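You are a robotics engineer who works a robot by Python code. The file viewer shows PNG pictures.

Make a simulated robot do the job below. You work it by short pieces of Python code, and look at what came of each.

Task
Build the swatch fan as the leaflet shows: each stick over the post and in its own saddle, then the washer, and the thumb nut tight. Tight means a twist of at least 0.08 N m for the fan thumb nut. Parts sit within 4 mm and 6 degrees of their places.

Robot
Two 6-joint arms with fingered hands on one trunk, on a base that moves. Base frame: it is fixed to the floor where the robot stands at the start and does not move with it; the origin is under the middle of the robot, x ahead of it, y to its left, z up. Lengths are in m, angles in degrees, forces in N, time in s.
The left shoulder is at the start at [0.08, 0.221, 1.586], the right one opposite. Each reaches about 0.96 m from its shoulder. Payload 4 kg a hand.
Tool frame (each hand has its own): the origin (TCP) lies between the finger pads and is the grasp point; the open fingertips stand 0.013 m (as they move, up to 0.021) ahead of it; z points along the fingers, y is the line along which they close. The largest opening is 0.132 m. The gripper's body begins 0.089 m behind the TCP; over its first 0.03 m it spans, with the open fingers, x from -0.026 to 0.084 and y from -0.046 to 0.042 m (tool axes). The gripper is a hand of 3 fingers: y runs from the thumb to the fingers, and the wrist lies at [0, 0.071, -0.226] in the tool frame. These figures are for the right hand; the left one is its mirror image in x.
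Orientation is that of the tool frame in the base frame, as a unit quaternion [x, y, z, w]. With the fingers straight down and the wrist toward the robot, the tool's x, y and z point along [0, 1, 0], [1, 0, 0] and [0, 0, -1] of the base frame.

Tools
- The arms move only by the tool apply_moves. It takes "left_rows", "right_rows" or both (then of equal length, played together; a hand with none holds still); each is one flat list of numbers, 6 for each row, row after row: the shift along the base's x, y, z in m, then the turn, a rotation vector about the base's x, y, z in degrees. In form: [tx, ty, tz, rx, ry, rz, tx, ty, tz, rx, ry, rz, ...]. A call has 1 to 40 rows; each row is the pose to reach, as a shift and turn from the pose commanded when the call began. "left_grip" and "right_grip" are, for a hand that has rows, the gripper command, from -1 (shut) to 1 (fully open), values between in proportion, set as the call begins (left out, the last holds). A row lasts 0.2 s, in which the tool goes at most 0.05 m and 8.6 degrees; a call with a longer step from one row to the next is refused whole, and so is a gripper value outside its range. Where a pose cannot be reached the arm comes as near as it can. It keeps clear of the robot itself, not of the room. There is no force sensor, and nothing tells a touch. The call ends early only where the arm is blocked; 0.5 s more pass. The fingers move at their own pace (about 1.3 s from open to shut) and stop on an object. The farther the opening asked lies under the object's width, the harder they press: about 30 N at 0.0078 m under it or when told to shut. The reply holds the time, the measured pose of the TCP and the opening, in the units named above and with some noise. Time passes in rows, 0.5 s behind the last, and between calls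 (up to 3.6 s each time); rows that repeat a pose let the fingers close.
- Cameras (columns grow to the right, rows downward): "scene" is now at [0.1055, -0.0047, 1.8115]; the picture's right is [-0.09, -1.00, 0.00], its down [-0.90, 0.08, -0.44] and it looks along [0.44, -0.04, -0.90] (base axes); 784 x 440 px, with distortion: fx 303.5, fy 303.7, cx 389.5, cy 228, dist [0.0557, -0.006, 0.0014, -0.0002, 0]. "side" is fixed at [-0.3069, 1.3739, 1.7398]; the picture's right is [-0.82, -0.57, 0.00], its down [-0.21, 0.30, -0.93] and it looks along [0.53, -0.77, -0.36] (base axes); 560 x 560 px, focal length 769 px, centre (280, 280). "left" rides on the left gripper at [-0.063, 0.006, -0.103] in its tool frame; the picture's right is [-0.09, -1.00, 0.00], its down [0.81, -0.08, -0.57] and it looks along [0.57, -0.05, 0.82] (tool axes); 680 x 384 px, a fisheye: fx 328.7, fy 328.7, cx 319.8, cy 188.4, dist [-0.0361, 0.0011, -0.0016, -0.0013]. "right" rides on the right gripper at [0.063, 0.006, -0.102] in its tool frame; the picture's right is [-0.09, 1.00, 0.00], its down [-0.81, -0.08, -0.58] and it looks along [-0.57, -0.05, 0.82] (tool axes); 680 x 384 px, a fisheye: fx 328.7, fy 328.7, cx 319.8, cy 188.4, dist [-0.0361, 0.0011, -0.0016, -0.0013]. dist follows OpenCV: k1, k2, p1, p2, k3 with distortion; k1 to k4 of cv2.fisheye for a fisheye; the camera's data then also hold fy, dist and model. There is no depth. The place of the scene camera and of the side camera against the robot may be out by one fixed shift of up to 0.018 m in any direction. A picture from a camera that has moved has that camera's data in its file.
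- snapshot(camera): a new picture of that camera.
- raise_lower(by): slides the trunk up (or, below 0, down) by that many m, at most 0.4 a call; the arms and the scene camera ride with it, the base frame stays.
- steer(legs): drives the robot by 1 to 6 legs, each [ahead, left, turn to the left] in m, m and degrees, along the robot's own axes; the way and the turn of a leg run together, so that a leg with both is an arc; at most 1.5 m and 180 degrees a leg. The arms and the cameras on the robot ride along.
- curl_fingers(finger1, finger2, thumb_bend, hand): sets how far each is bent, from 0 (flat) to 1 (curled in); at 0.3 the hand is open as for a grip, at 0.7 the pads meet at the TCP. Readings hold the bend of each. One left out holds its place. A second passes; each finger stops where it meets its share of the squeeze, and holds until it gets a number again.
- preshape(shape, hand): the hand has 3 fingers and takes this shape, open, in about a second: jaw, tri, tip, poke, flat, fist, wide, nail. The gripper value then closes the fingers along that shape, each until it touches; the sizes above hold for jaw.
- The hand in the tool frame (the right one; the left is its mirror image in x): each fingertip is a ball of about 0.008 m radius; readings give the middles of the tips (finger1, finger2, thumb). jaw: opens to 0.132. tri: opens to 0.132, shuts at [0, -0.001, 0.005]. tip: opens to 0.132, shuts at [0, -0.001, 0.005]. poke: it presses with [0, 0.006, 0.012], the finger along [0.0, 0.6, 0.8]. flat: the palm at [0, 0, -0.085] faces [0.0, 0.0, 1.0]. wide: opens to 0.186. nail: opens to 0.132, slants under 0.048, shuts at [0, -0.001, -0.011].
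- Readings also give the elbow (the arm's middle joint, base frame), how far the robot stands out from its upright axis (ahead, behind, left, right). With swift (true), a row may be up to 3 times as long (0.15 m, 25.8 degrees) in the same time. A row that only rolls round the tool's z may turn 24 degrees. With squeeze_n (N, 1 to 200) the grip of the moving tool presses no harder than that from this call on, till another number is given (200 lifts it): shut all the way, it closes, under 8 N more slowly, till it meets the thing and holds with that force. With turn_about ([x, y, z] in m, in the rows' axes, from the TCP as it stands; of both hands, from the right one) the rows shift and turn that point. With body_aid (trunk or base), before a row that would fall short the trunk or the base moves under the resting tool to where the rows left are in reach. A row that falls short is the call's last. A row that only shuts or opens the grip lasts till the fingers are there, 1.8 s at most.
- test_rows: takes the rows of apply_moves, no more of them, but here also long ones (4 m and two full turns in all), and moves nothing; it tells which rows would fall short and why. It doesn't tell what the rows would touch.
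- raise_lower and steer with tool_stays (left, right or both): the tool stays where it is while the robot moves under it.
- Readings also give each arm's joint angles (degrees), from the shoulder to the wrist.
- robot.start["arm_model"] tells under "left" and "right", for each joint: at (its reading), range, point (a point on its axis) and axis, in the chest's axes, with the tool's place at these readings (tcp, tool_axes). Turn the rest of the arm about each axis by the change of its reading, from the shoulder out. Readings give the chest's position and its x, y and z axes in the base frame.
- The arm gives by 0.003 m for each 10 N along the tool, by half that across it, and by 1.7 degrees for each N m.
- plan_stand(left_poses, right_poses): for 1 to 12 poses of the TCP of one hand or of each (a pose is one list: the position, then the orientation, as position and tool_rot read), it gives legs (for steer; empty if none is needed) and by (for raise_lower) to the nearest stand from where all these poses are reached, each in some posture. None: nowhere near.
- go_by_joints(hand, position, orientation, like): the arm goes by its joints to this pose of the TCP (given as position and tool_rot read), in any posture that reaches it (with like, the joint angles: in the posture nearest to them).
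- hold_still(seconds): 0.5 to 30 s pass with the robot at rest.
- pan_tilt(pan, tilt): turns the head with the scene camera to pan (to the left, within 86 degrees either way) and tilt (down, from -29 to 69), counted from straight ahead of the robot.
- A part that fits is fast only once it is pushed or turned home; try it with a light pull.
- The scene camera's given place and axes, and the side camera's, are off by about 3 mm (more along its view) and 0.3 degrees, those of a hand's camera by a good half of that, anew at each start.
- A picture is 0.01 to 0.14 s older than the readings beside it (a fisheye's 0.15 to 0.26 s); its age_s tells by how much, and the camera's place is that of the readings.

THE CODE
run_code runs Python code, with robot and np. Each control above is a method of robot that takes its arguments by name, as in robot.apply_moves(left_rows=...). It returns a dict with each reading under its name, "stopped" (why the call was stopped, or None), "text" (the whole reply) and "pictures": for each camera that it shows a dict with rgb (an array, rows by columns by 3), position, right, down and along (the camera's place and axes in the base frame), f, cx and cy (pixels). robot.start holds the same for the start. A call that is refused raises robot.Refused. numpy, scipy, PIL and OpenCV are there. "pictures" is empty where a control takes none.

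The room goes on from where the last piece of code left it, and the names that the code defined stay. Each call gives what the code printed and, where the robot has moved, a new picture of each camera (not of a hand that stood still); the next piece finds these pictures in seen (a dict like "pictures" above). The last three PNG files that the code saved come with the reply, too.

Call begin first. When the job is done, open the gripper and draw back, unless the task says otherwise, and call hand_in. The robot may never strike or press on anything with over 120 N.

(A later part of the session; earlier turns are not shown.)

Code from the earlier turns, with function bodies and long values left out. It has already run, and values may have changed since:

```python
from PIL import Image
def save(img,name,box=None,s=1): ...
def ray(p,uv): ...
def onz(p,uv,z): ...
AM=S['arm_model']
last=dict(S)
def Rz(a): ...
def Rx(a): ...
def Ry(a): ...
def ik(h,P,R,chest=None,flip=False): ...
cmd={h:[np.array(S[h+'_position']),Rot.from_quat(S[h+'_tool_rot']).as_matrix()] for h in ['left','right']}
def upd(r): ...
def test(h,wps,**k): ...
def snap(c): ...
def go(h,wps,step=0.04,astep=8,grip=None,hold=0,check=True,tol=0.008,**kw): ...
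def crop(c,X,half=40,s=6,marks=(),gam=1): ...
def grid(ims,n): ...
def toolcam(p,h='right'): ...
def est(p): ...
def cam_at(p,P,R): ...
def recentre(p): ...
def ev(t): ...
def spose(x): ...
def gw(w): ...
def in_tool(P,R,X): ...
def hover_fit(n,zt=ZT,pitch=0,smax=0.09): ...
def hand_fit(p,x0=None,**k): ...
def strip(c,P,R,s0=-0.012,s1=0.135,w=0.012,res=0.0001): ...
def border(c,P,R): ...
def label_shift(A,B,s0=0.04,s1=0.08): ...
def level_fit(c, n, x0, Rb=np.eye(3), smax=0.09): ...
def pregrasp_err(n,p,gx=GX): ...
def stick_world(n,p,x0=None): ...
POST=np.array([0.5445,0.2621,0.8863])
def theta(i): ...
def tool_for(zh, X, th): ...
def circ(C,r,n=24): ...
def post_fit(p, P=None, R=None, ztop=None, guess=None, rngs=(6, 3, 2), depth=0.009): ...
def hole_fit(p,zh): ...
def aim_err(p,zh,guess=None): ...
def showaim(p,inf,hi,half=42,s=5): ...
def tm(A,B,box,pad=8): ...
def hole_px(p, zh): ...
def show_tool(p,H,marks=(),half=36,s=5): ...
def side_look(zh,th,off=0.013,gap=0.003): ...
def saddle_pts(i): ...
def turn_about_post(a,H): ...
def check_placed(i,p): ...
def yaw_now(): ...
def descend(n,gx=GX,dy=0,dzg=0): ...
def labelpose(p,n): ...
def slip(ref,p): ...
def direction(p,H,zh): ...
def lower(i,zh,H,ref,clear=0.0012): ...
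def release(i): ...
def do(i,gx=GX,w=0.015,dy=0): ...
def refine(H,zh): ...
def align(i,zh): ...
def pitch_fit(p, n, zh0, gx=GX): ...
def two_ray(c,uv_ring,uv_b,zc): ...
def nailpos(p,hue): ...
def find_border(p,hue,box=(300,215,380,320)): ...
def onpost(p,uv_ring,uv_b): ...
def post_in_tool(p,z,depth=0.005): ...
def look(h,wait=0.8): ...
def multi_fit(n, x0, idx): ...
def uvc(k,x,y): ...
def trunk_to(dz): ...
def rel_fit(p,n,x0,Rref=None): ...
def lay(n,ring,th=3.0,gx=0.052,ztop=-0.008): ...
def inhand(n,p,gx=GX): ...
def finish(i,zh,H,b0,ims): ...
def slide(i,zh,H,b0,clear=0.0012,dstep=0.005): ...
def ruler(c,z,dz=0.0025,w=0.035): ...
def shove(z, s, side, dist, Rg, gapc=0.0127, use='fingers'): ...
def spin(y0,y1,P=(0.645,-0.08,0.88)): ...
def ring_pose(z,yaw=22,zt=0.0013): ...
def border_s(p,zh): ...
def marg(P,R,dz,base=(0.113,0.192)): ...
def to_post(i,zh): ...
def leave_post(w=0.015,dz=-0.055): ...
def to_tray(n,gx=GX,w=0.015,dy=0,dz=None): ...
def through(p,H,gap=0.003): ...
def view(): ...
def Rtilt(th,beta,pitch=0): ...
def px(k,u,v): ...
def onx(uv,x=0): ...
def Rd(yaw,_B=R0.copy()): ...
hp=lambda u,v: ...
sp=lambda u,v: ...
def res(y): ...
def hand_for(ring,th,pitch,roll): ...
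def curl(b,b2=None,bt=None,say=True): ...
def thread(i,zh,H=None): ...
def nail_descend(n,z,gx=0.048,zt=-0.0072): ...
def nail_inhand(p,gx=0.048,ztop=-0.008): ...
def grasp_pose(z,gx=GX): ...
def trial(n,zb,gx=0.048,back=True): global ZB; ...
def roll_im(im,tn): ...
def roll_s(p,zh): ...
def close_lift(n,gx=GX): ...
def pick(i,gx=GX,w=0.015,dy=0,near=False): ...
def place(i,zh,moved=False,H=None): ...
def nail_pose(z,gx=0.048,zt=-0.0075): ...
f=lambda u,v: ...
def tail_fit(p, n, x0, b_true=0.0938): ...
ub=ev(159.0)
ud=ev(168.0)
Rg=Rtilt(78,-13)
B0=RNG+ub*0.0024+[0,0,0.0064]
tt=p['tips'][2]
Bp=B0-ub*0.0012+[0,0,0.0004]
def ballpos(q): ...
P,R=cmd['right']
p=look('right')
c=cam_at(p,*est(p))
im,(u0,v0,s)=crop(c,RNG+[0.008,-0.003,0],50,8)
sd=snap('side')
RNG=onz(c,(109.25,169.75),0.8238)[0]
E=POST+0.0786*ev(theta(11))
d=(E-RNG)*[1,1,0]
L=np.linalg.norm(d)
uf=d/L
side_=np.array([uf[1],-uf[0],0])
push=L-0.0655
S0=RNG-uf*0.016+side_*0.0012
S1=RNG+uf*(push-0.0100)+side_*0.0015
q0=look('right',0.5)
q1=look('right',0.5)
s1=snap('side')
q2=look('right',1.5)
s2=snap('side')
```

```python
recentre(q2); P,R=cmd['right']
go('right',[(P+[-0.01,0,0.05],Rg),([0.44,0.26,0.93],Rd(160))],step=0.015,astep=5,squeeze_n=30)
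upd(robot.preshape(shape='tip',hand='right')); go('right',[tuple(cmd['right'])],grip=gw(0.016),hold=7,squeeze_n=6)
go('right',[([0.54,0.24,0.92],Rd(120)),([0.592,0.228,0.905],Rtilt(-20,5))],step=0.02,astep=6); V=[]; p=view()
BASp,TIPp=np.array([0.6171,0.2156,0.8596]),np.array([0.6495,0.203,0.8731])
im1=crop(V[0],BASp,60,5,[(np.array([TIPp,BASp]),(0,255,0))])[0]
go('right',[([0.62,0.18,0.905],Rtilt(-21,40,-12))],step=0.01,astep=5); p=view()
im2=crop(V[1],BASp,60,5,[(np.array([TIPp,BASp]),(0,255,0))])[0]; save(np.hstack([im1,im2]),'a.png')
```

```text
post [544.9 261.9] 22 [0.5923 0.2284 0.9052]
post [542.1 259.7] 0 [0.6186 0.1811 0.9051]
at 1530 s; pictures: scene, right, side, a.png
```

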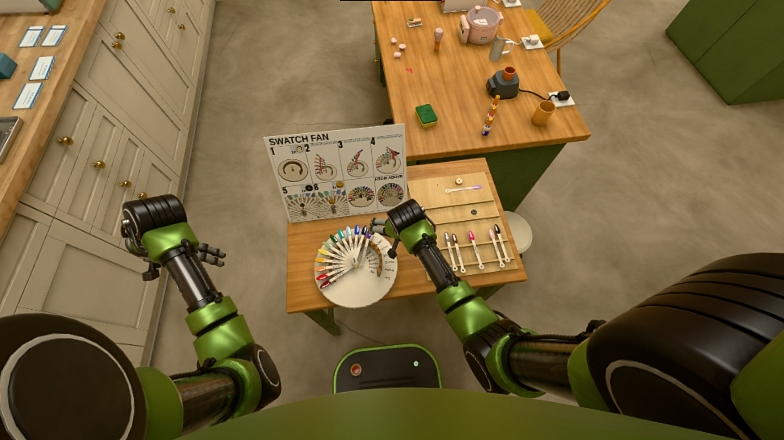

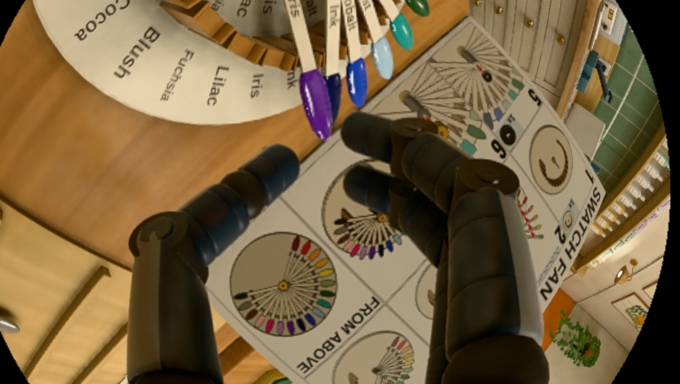

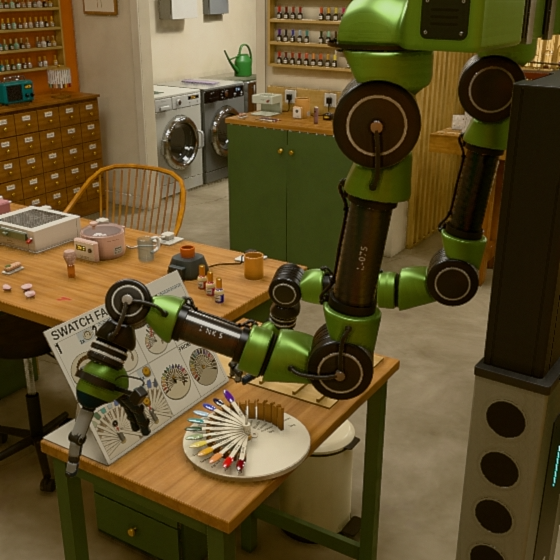

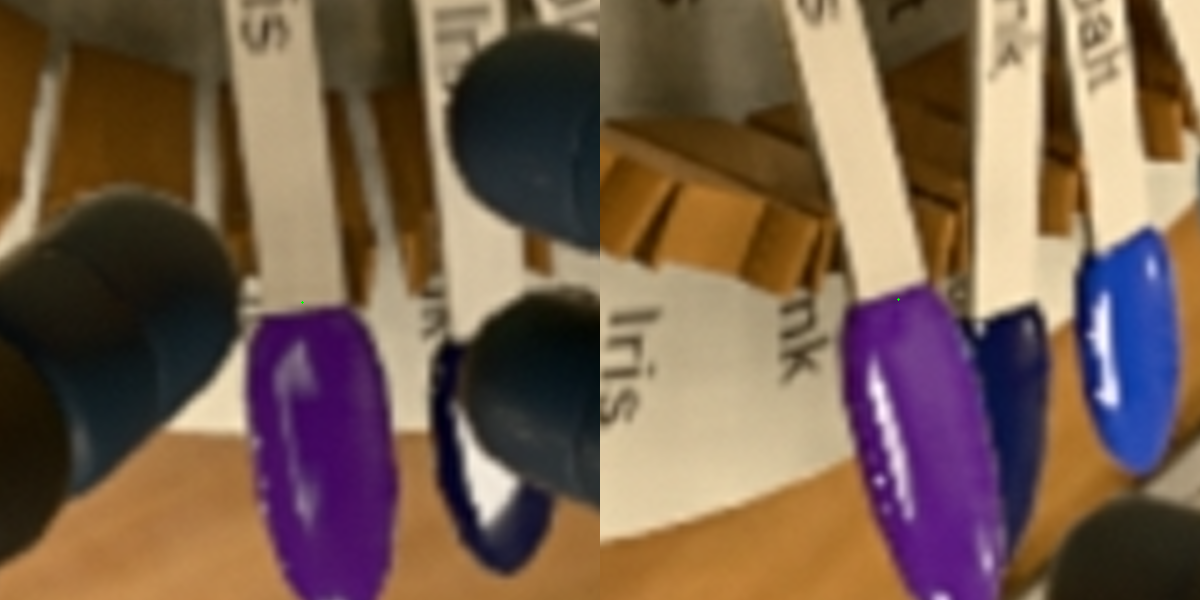

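```python
trunk_to(-0.07)
BAS=BASp+[0.0003,-0.0003,0]; TIP=TIPp+[0.0003,-0.0003,0]
RS=Rz(-20.5)@Ry(-22); Rg=RS@Rx(75)@Rd(90); NP=BAS+RS@[0.0105,0,-0.0012]; Pg=NP-Rg@[0,-0.0003,0.0047]; Ppre=Pg-RS[:,1]*0.026
go('right',[(Ppre+[0.004,0,0.025],Rg)],step=0.006,astep=4); recentre(look('right'))
go('right',[(Ppre,Rg)],step=0.004); q0=look('right'); recentre(q0); c0=cam_at(q0,*est(q0))
go('right',[(Pg-RS[:,1]*0.012,Rg)],step=0.003); q1=look('right'); c1=cam_at(q1,*est(q1)); print((est(q1)[0]-Pg)@RS*1000)
save(np.hstack([crop(c_,NP,70,4,[(np.array([TIP,BAS,NP]),(0,255,0))])[0] for c_ in (c0,c1)]),'a.png')
```

```text
trunk -0.07 [-1.4  1.1  0.2]
[ -0.5462 -13.1683  -0.2223]
at 1541 s; pictures: scene, right, left, side, a.png
```

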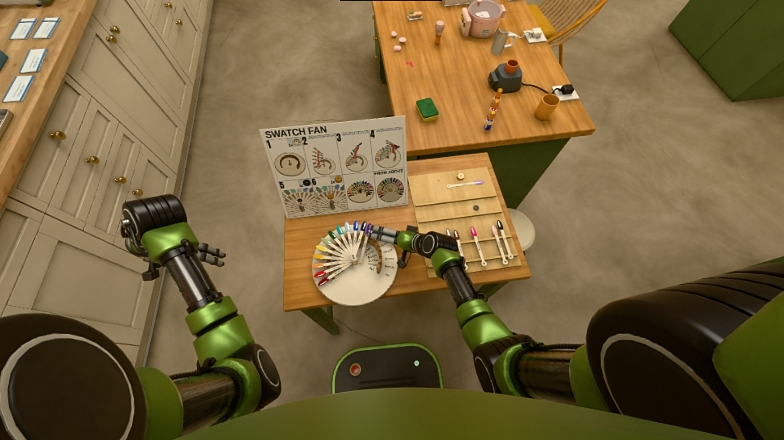

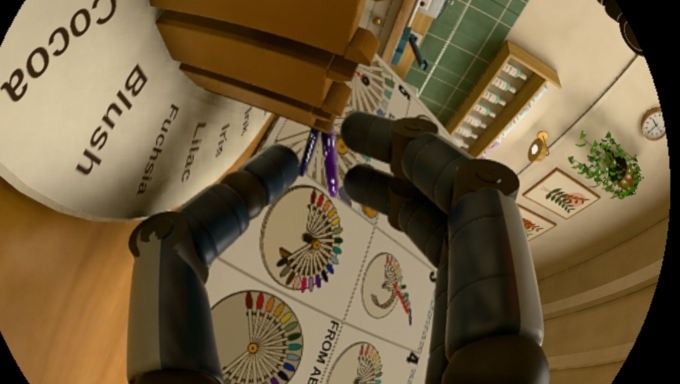

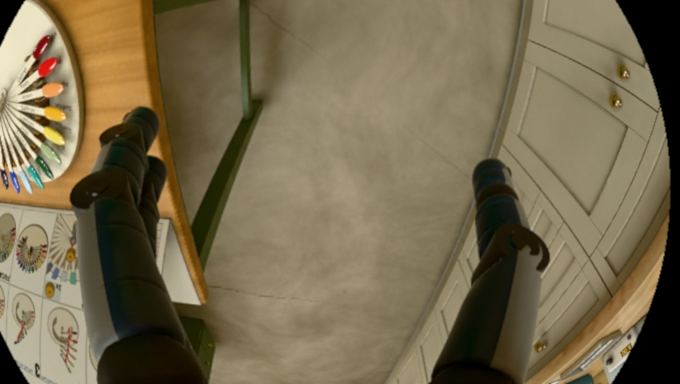

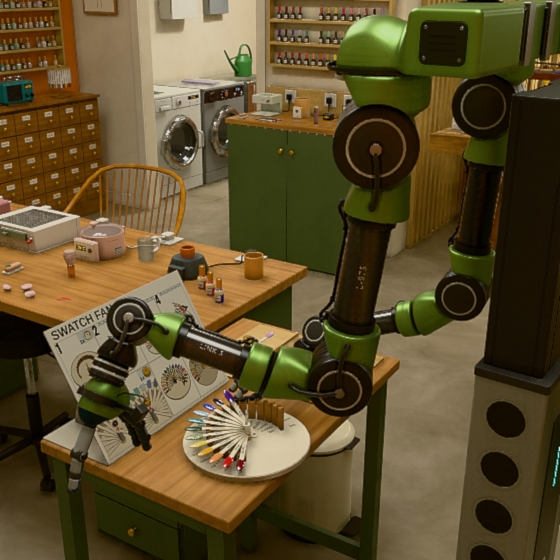

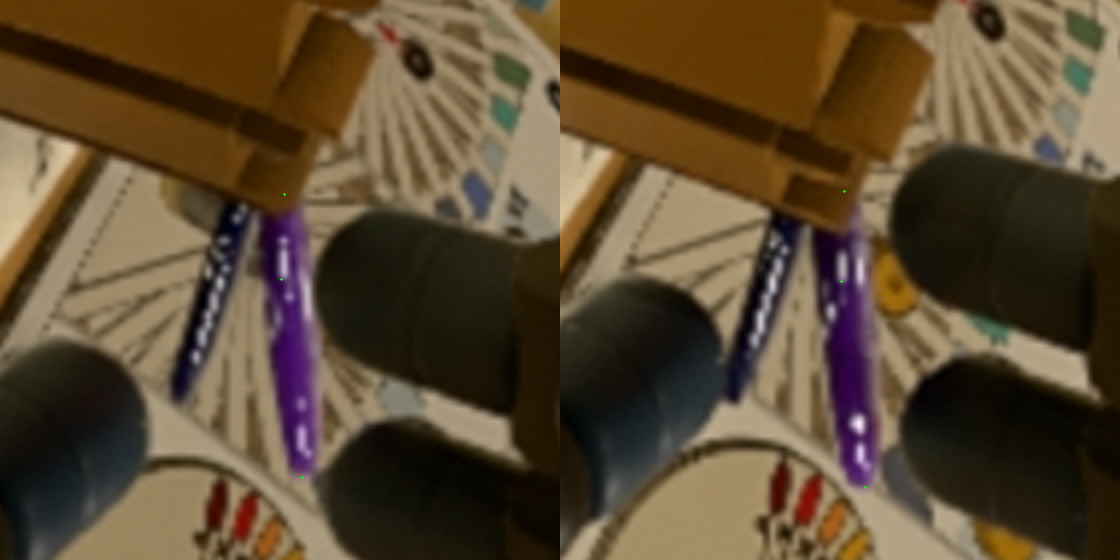

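```python
recentre(q1); go('right',[(Pg,Rg)],step=0.003); p=look('right'); print((est(p)[0]-Pg)@RS*1000); ims=[p['rgb'][70:230,250:400]]
if np.linalg.norm(est(p)[0]-Pg)>0.0012: recentre(p); go('right',[(Pg,Rg)]); p=look('right'); print((est(p)[0]-Pg)@RS*1000)
for b in (0.675,0.69,0.698,0.704,0.709):
    curl(b); p=look('right',0.5); ims.append(p['rgb'][70:230,250:400]); tips=p['tips']
    if tips[:2,1].mean()-tips[2,1]<0.0168: break
save(grid(ims,3),'a.png',None,2.8)
```

```text
[-0.8983  1.0097 -0.3149]
[ 0.2037 -1.2145  0.0705]
  curl 0.675 0.0145 [[12.3, 12.9, 5.2], [-12.4, 12.7, 4.9], [-0.1, -13.9, 3.8]]
  curl 0.69 0.009 [[12.6, 9.6, 5.1], [-11.9, 10.5, 5.1], [-0.2, -11.2, 4.3]]
  curl 0.698 0.009 [[12.6, 9.6, 5.1], [-11.9, 10.5, 5.1], [-0.2, -11.2, 4.3]]
  curl 0.704 0.006 [[12.1, 7.8, 5.6], [-11.0, 8.7, 5.2], [-0.2, -9.4, 3.4]]
  curl 0.709 0.0064 [[12.1, 7.8, 5.6], [-12.2, 9.5, 5.3], [-0.2, -9.4, 3.4]]
at 1552 s; pictures: scene, right, side, a.png
```

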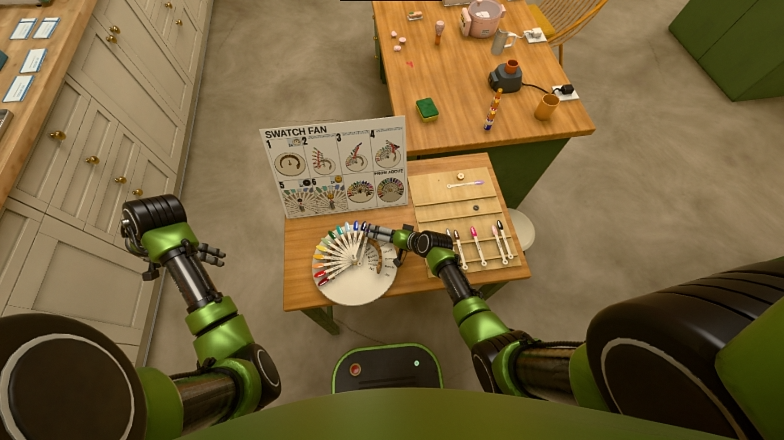

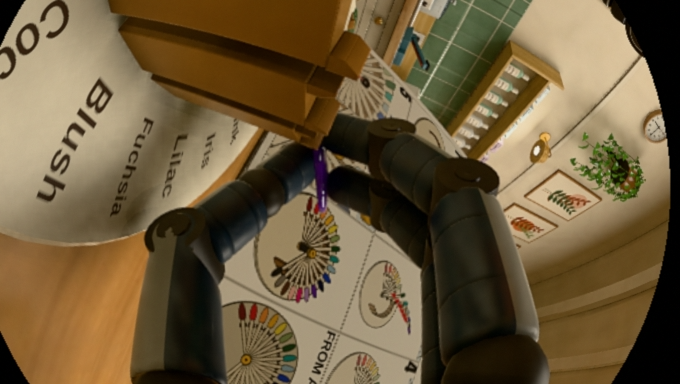

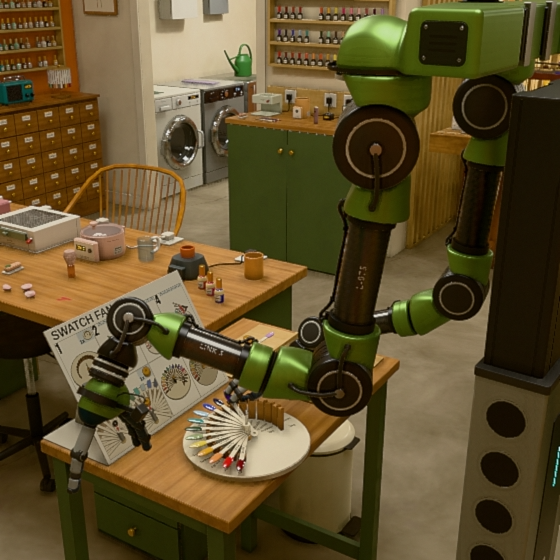

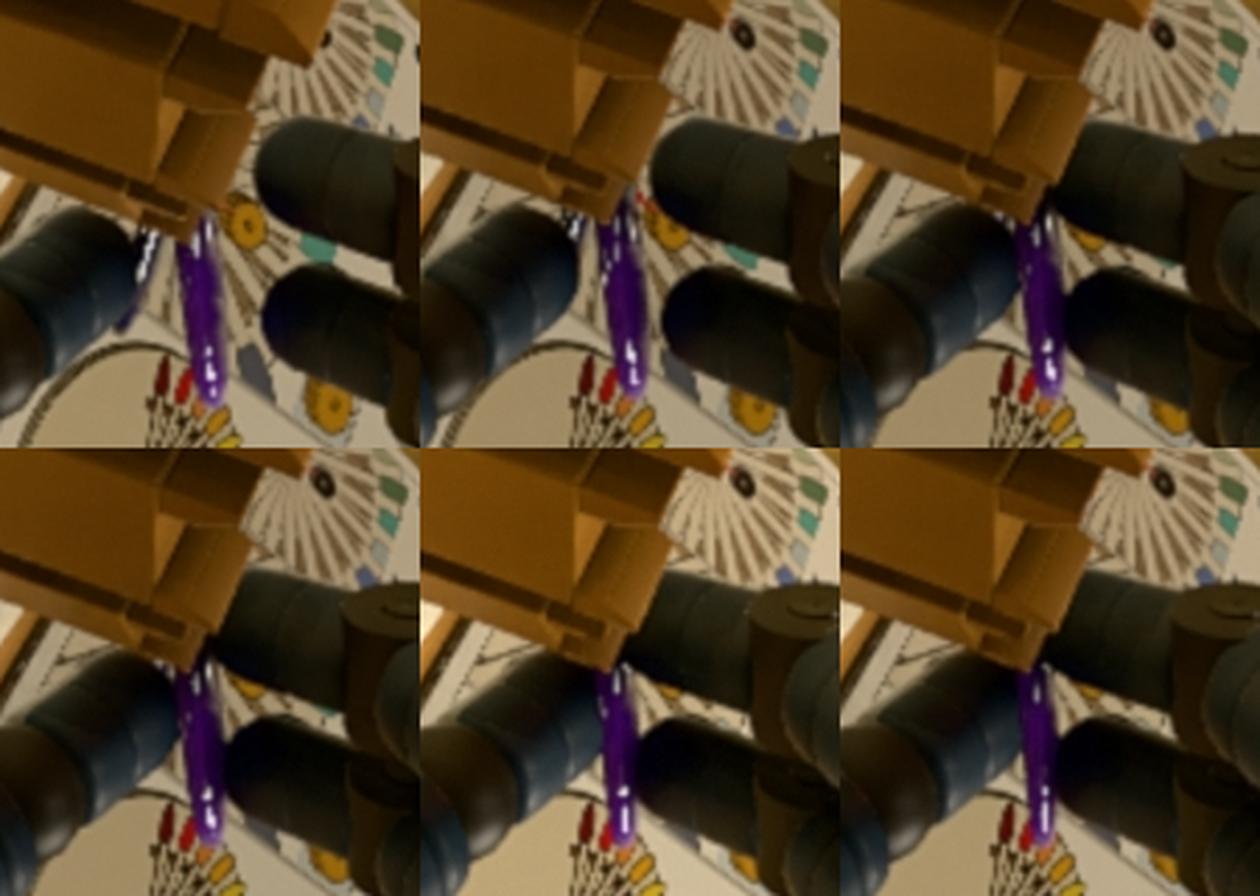

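```python
curl(0.717); q0=look('right',0.6)
recentre(q0); go('right',[(cmd['right'][0]+RS[:,2]*0.005,Rg)],step=0.0015); q1=look('right',0.8); s1=snap('side')
go('right',[(cmd['right'][0]+[0,0,0.008],Rg)],step=0.002); q2=look('right',1.0); s2=snap('side'); print(q2['tips'].tolist())
save(np.hstack([q['rgb'][0:230,240:400] for q in (q0,q1,q2)]),'a.png',None,2.7); save(np.hstack([s_['rgb'][375:460,200:290] for s_ in (s1,s2)]),'b.png',None,6.5)
```

```text
curl 0.717 0.004 [[11.6, 7.5, 3.7], [-11.9, 7.2, 3.7], [-0.4, -8.2, 3.4]]
[[0.0116, 0.0075, 0.0037], [-0.0119, 0.0072, 0.0037], [0.0004, -0.0079, 0.003]]
at 1559 s; pictures: scene, right, side, a.png, b.png
```

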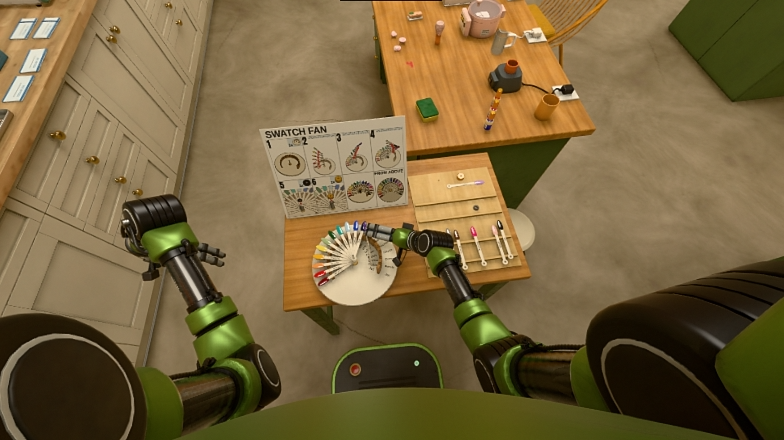

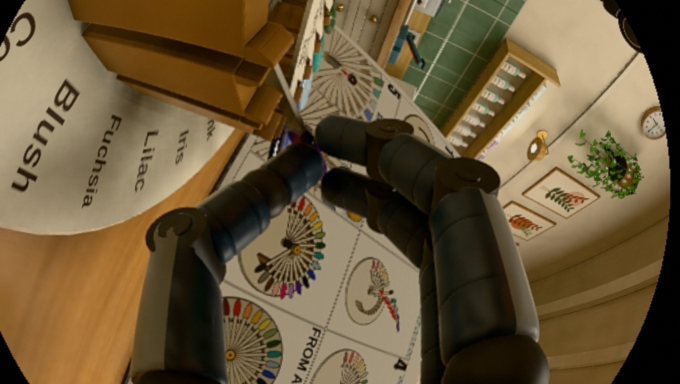

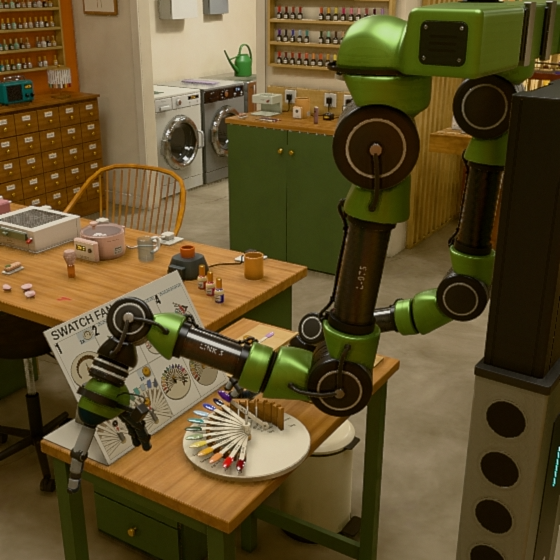

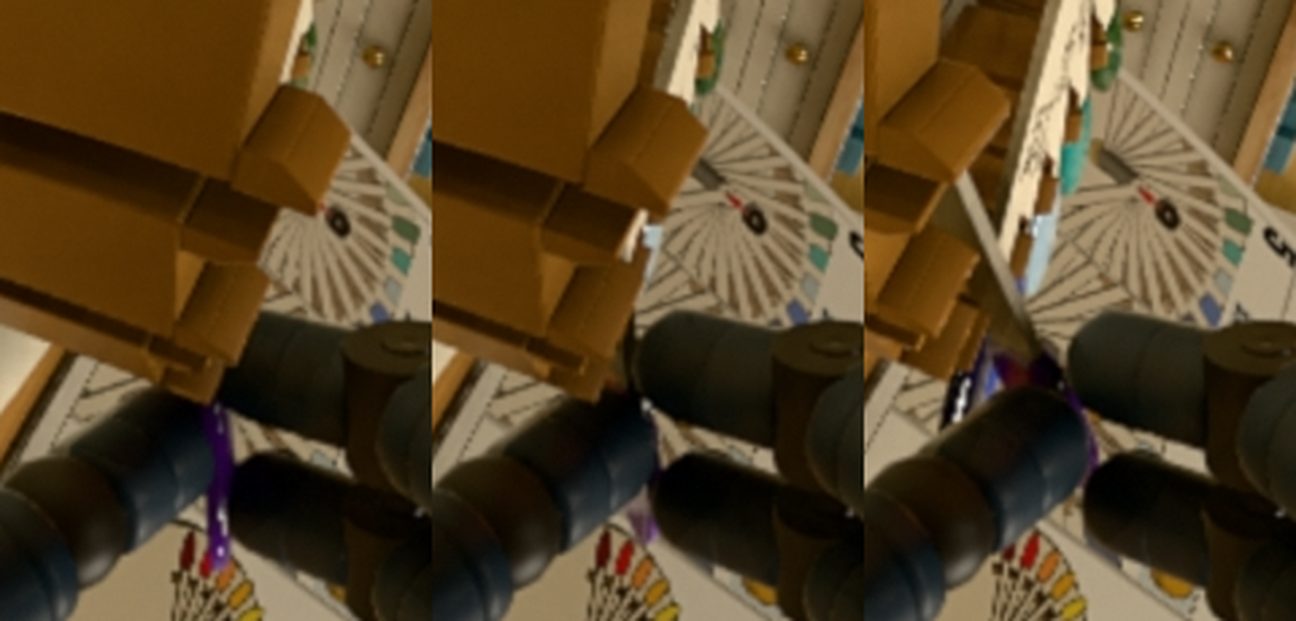

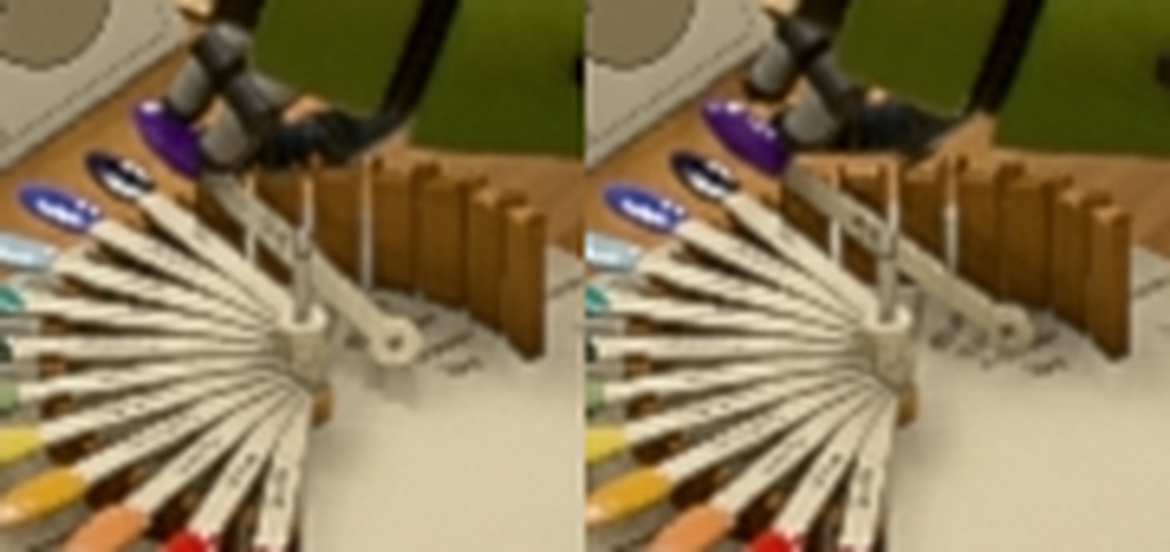

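```python
recentre(q2); P,R=cmd['right']
go('right',[(P-[0,0,0.006]-RS[:,1]*0.003,R),(P-[0,0,0.010]-RS[:,1]*0.010,R),(P-[0,0,0.008]-RS[:,1]*0.025,R)],step=0.0015); q=look('right',1.0); s2=snap('side')
save(s2['rgb'],'b.png',(195,375,300,460),8); save(snap('scene')['rgb'],'a.png',(310,205,430,305),7.5)
```

```text
at 1564 s; pictures: scene, right, side, b.png, a.png
```

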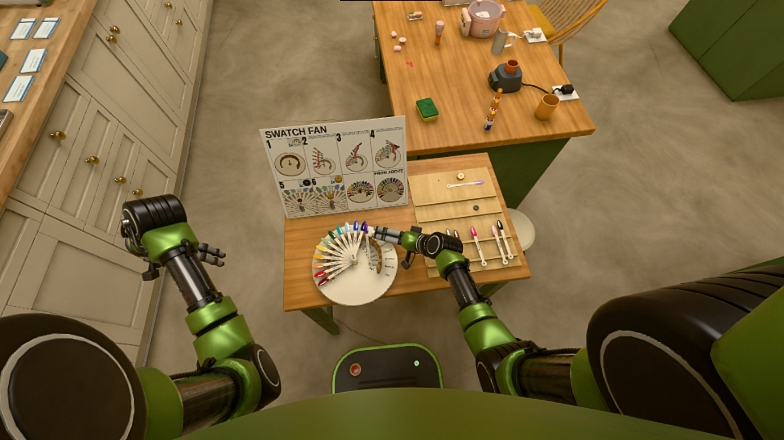

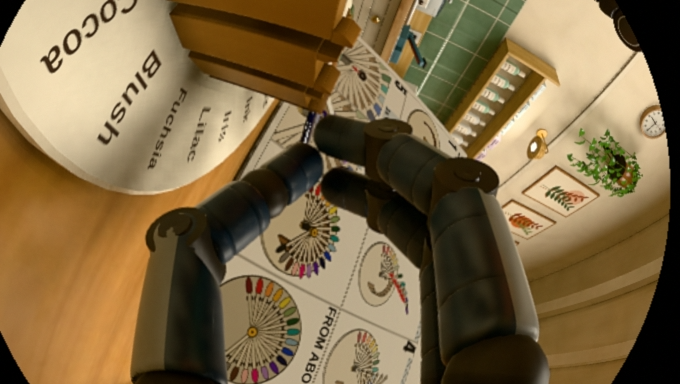

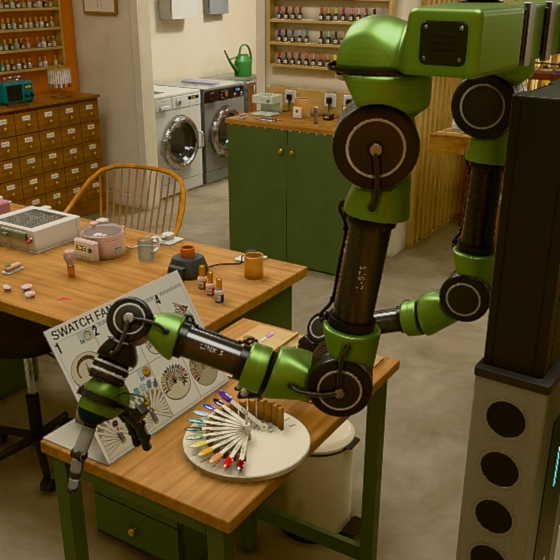

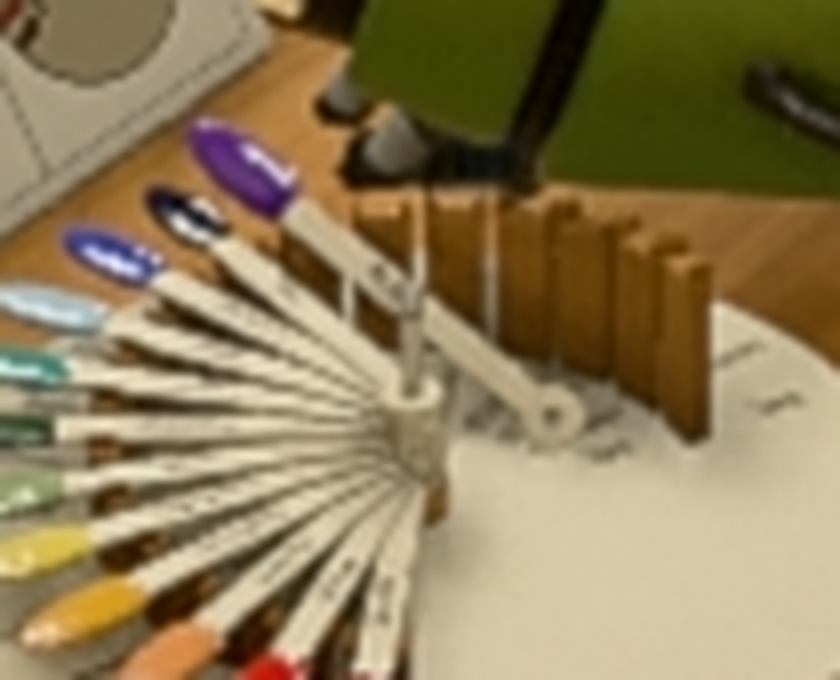

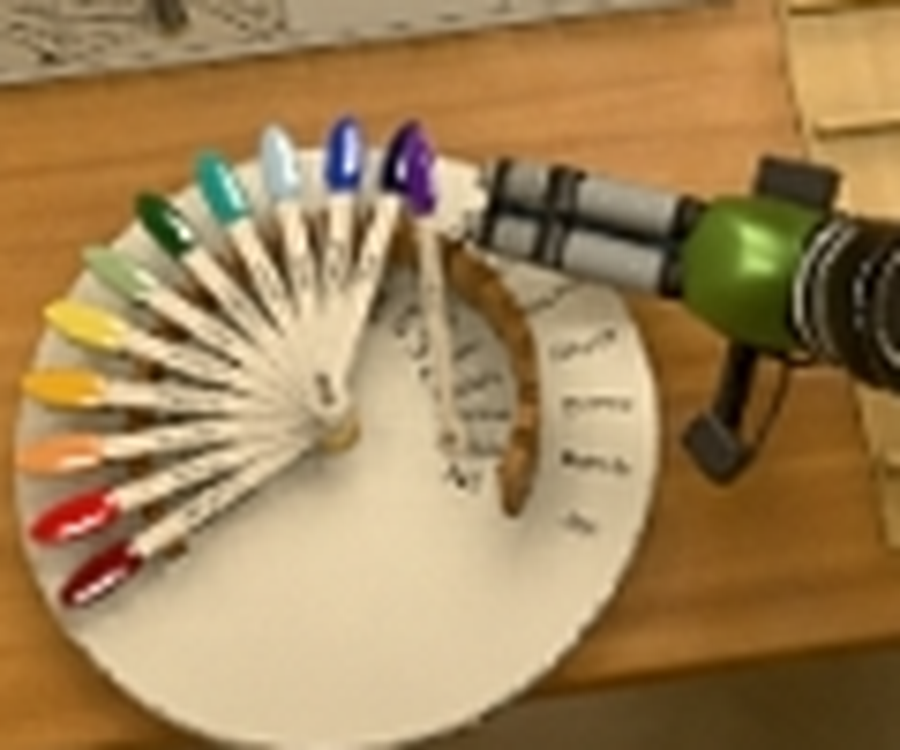

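```python
import inspect
p=look('right'); s=snap('scene'); sd=snap('side')
save(p['rgb'],'a.png',s=2)
im,_=crop(s,[0.57,0.22,0.84],half=70,s=7); Image.fromarray(im).save('b.png')
im,_=crop(sd,[0.57,0.22,0.84],half=70,s=7); Image.fromarray(im).save('c.png')
print(cmd['right'][0], last['right_gripper_width'])
```

```text
[0.6141 0.1848 0.8687] 0.0032
at 1565 s; pictures: scene, side, a.png, b.png, c.png
```

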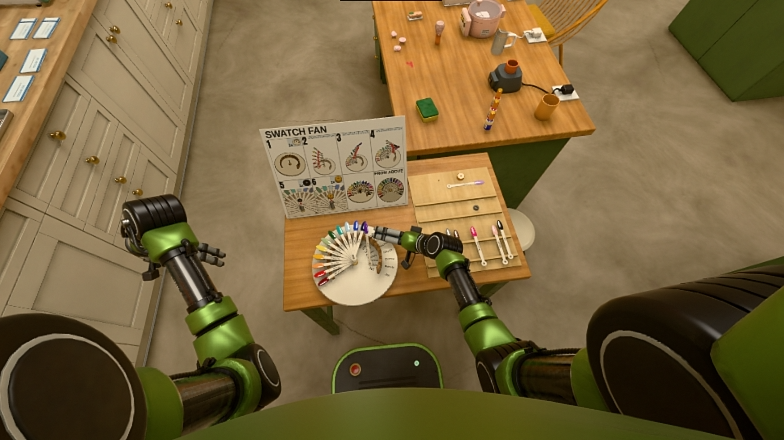

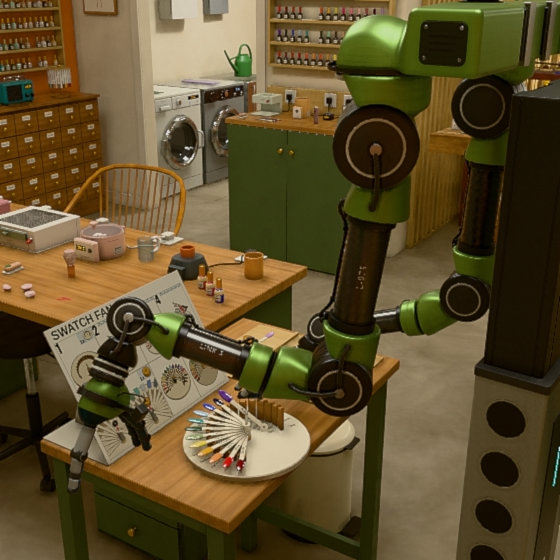

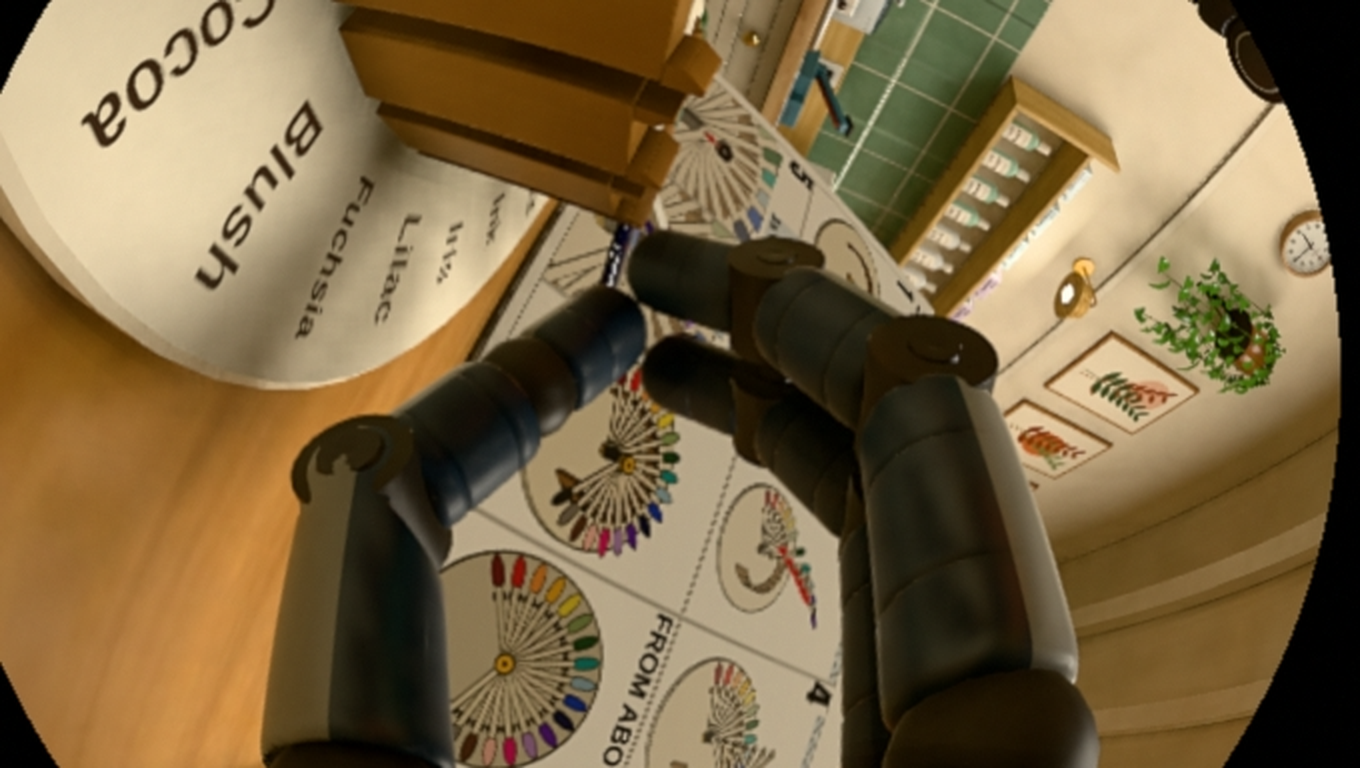

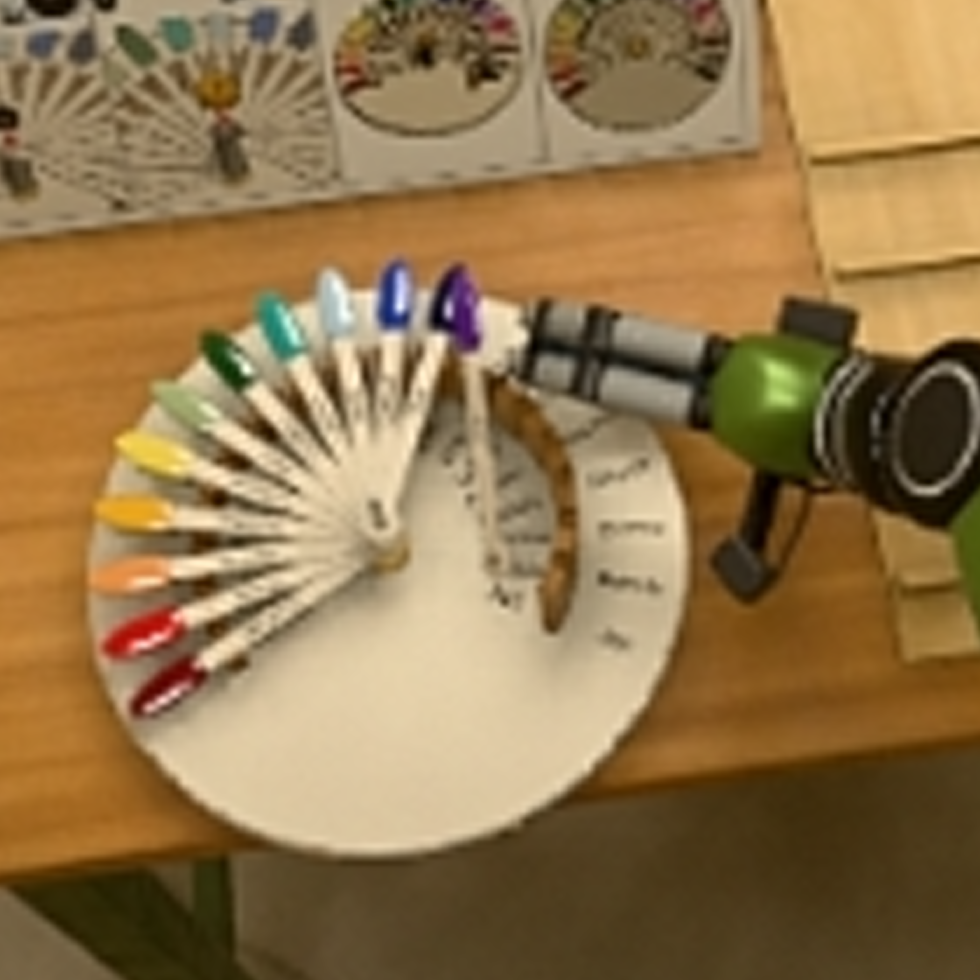

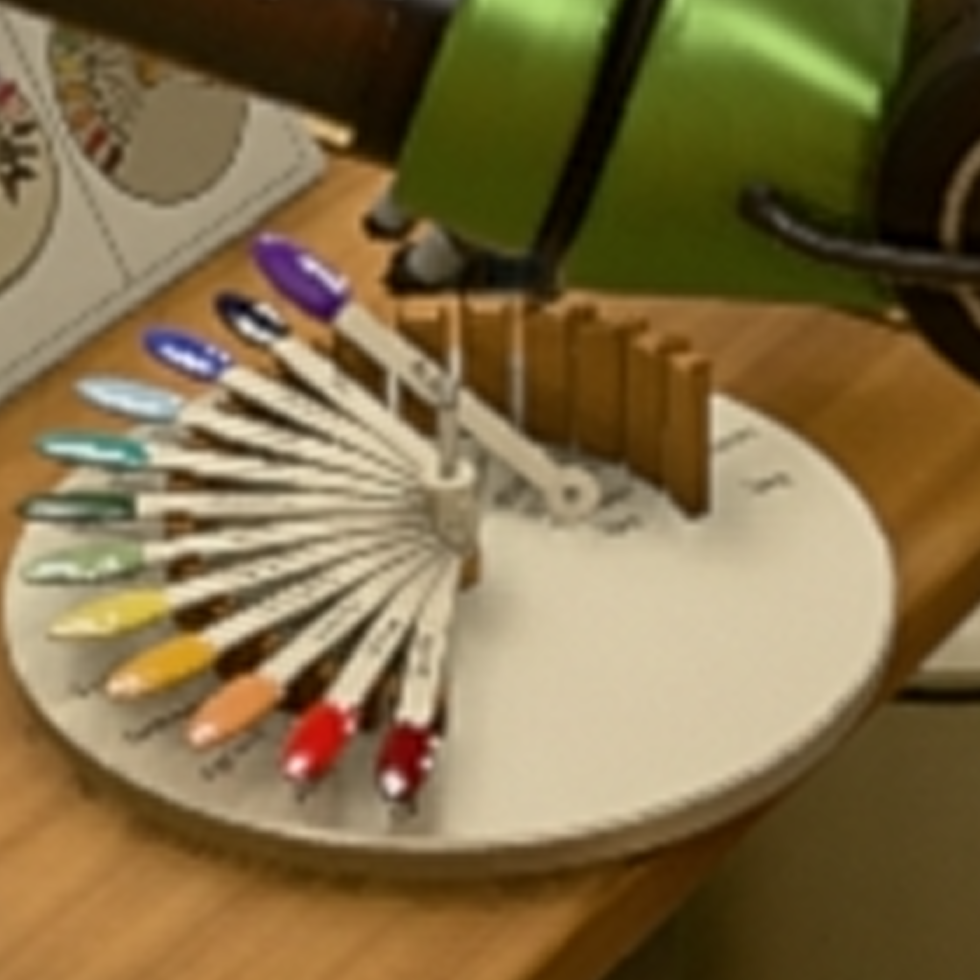

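```python
print(np.array(last['right_fingertips'])*1000, last['trunk travel left (down, up)'])
for dz in (-0.03,-0.05,-0.07,-0.09):
    out=[]
    for P,R in [([0.53,0.213,0.90],Rd(3)),([0.53,0.213,0.83],Rd(3)),([0.45,0.25,0.83],Rd(-20)),([0.45,0.25,0.89],Rd(-20)),([0.53,0.213,0.83],Ry(-20)@Rd(3)),([0.45,0.25,0.83],Rz(-20)@Ry(-20)@Rd(0)),([0.48,0.244,0.814],Rd(70)),([0.48,0.244,0.89],Rd(70))]:
        out.append(round(float(marg(P,R,dz)),1))
    print(dz,out)
print(Ry(-20)@Rd(3))
```

```text
[[ 12.1   6.3   3.8]
 [-11.9   7.2   3.7]
 [  0.4  -7.9   3. ]] [-0.768, 0.072]
-0.03 [-2.6, 12.1, 19.1, 9.7, 22.4, 30.5, 12.9, -3.5]
-0.05 [-6.1, 7.3, 15.8, 6.8, 18.6, 27.0, 7.8, -7.1]
-0.07 [-9.4, 3.1, 12.7, 4.0, 15.0, 23.7, 3.5, -10.5]
-0.09 [-12.6, -0.7, 9.7, 1.3, 11.5, 20.4, -0.5, -13.8]
[[-0.0492  0.9384  0.342 ]
 [ 0.9986  0.0523  0.    ]
 [-0.0179  0.3416 -0.9397]]
at 1565 s; pictures: none, as the robot has not moved
```

```python
c=toolcam(p)
def onx(c,uv,x):
    d=ray(c,uv); t=(x-c['position'][0])/d[:,0]; return ((c['position']+d*t[:,None])*1000).round(1)
print(onx(c,np.array([[610,318],[530,385],[355,465],[360,768]])/2,0.009))
print(onx(c,np.array([[775,257],[935,343],[990,740]])/2,0.021))
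P,R=cmd['right']
go('right',[(P+[0,-0.02,0.015],R),(P+[0,-0.04,0.04],R)],step=0.01)
go('right',[([0.57,0.11,0.905],Rz(0)@Ry(-10)@Rx(35)@Rd(70))],step=0.02,astep=6)
trunk_to(-0.035)
test('right',[([0.53,0.12,0.90],Ry(-15)@Rd(30)),([0.51,0.20,0.90],Ry(-15)@Rd(3))],step=0.02,astep=6)
```

```text
[[  9.   -4.5  -9.7]
 [  9.  -16.  -27.7]
 [  9.  -39.8 -43.8]
 [  9.  -26.  -87.8]]
[[ 21.   22.5 -16. ]
 [ 21.   38.3 -42.9]
 [ 21.   25.9 -92.5]]
trunk -0.035 [ 0.1  0.2 -0.3]
right hand would fall short: row 10 (row 10: joint 5 at its end (1 is at the shoulder); short by 0.009 m and 3.0 degrees; another posture of the arm reaches the last pose; with body_aid the robot looks for a place from which the rows are in reach)
right fingertips at the last pose, as now bent (base frame): [[0.516, 0.212, 0.898], [0.518, 0.188, 0.899], [0.503, 0.199, 0.896]]
at 1572 s; pictures: scene, right, left, side
```

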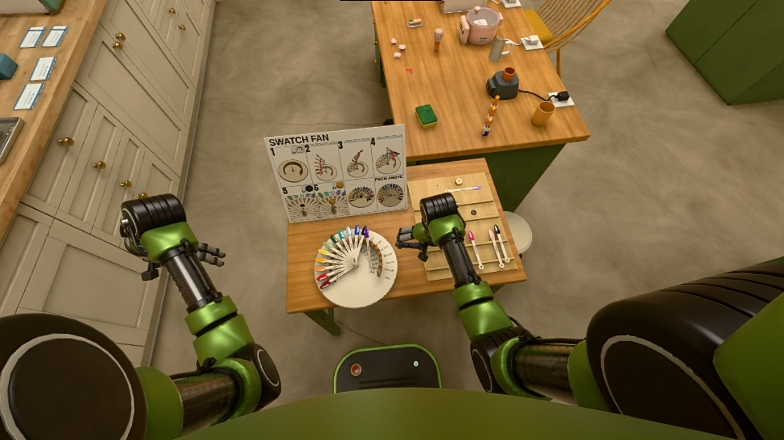

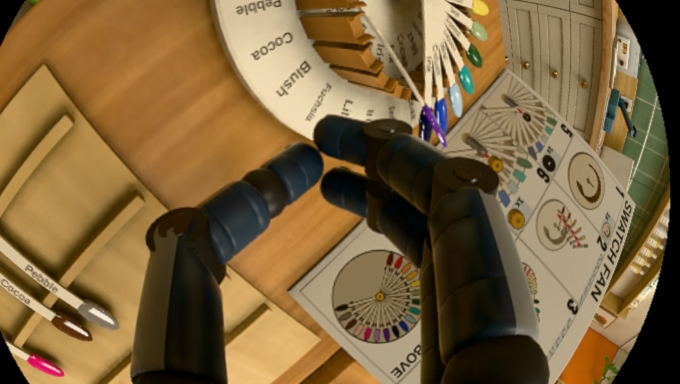

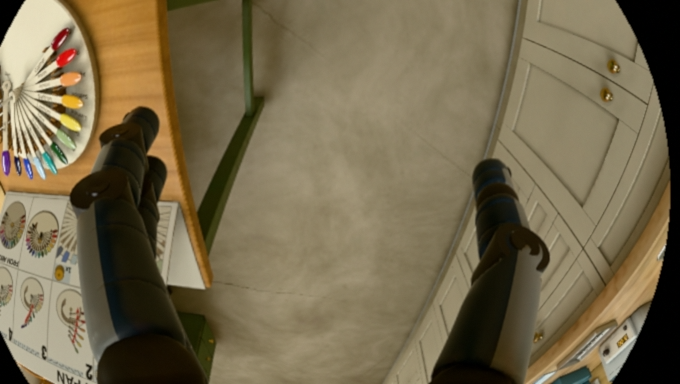

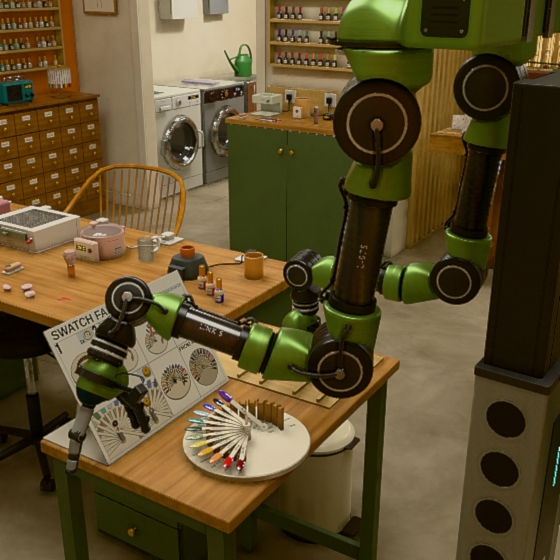

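```python
print(last['right_joints'] if 'right_joints' in last else [k for k in last]); print(AM['right']['range'])
for P,R in [(cmd['right'][0],cmd['right'][1]),([0.53,0.12,0.90],Ry(-15)@Rd(30)),([0.51,0.20,0.90],Ry(-15)@Rd(3)),([0.53,0.12,0.90],Rd(60)),([0.52,0.20,0.895],Rd(30)),([0.52,0.20,0.895],Rd(3)),([0.53,0.213,0.83],Rd(3))]:
    for dz in (-0.035,-0.003):
        q,m=ik('right',np.array(P),R,np.array([0.113,0.192,1.585+dz])); print(P,dz,q.round(0),round(m,1))
```

```text
['stopped', 'text', 'time_s', 'left_position', 'left_tool_rot', 'left_gripper_width', 'left_shape', 'left_bend', 'left_fingertips', 'left_joint angles', 'left_elbow', 'right_position', 'right_tool_rot', 'right_gripper_width', 'right_shape', 'right_bend', 'right_fingertips', 'right_joint angles', 'right_elbow', 'trunk travel left (down, up)', 'robot x, y, heading', 'stands out', 'chest position', 'chest axes', 'head pan, tilt', 'pictures', 'arm_model', "left joints allow a turn about the tool's z of", "right joints allow a turn about the tool's z of", 'left hand out of reach, approached as far as the arm can']
[[-107.0, 107.0], [-66.0, 124.0], [0.0, 0.0], [2.0, 147.0], [-164.0, 164.0], [-115.0, 115.0], [-172.0, 172.0]]
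[0.5701 0.1102 0.9047] -0.035 [-10.  -1.   0.  90.  -3. -92. -63.] 23.2
[0.5701 0.1102 0.9047] -0.003 [-10.  -0.   0.  83.  -3. -86. -63.] 28.7
[0.53, 0.12, 0.9] -0.035 [ -28.    1.    0.   88.   -8. -116.   -1.] -1.1
[0.53, 0.12, 0.9] -0.003 [ -28.    2.    0.   81.   -7. -111.    0.] 4.4
[0.51, 0.2, 0.9] -0.035 [ -35.    4.    0.   85.   13. -111.   35.] 4.4
[0.51, 0.2, 0.9] -0.003 [ -35.    5.    0.   79.   13. -105.   34.] 9.9
[0.53, 0.12, 0.9] -0.035 [ -29.    8.    0.   78.  -22. -120.  -36.] -5.2
[0.53, 0.12, 0.9] -0.003 [ -29.   10.    0.   71.  -21. -115.  -34.] 0.2
[0.52, 0.2, 0.895] -0.035 [ -34.   16.    0.   67.    3. -123.    5.] -7.9
[0.52, 0.2, 0.895] -0.003 [ -34.   18.    0.   59.    3. -117.    4.] -1.5
[0.52, 0.2, 0.895] -0.035 [ -30.   14.    0.   69.   20. -119.   31.] -3.9
[0.52, 0.2, 0.895] -0.003 [ -30.   16.    0.   61.   19. -113.   29.] 2.0
[0.53, 0.213, 0.83] -0.035 [ -31.   22.    0.   46.   18. -104.   27.] 10.9
[0.53, 0.213, 0.83] -0.003 [-31.  28.   0.  29.  18. -94.  23.] 21.0
at 1572 s; pictures: none, as the robot has not moved
```

```python
trunk_to(-0.015)
V=[]
p0=view()
go('right',[([0.53,0.15,0.902],Ry(-22)@Rx(15)@Rd(35))],step=0.02,astep=6,grip=gw(0.04))
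p1=view()
go('right',[([0.505,0.205,0.897],Ry(-20)@Rd(3))],step=0.02,astep=6)
p2=view()
save(p1['rgb'],'a.png',s=2); save(p2['rgb'],'b.png',s=2); print(np.array(last['right_fingertips'])*1000)
```

```text
trunk -0.015 [-0.1 -0.1 -0.1]
post [542.1 259.7] 0 [0.57   0.1101 0.9047]
post [542.1 259.7] 0 [0.5303 0.1481 0.9019]
post [541.8 262. ] 17 [0.5058 0.2045 0.8971]
[[ 12.2  28.4   4.9]
 [-12.3  27.9   4.6]
 [ -0.3 -29.2   3.9]]
at 1581 s; pictures: scene, right, left, side, a.png, b.png
```

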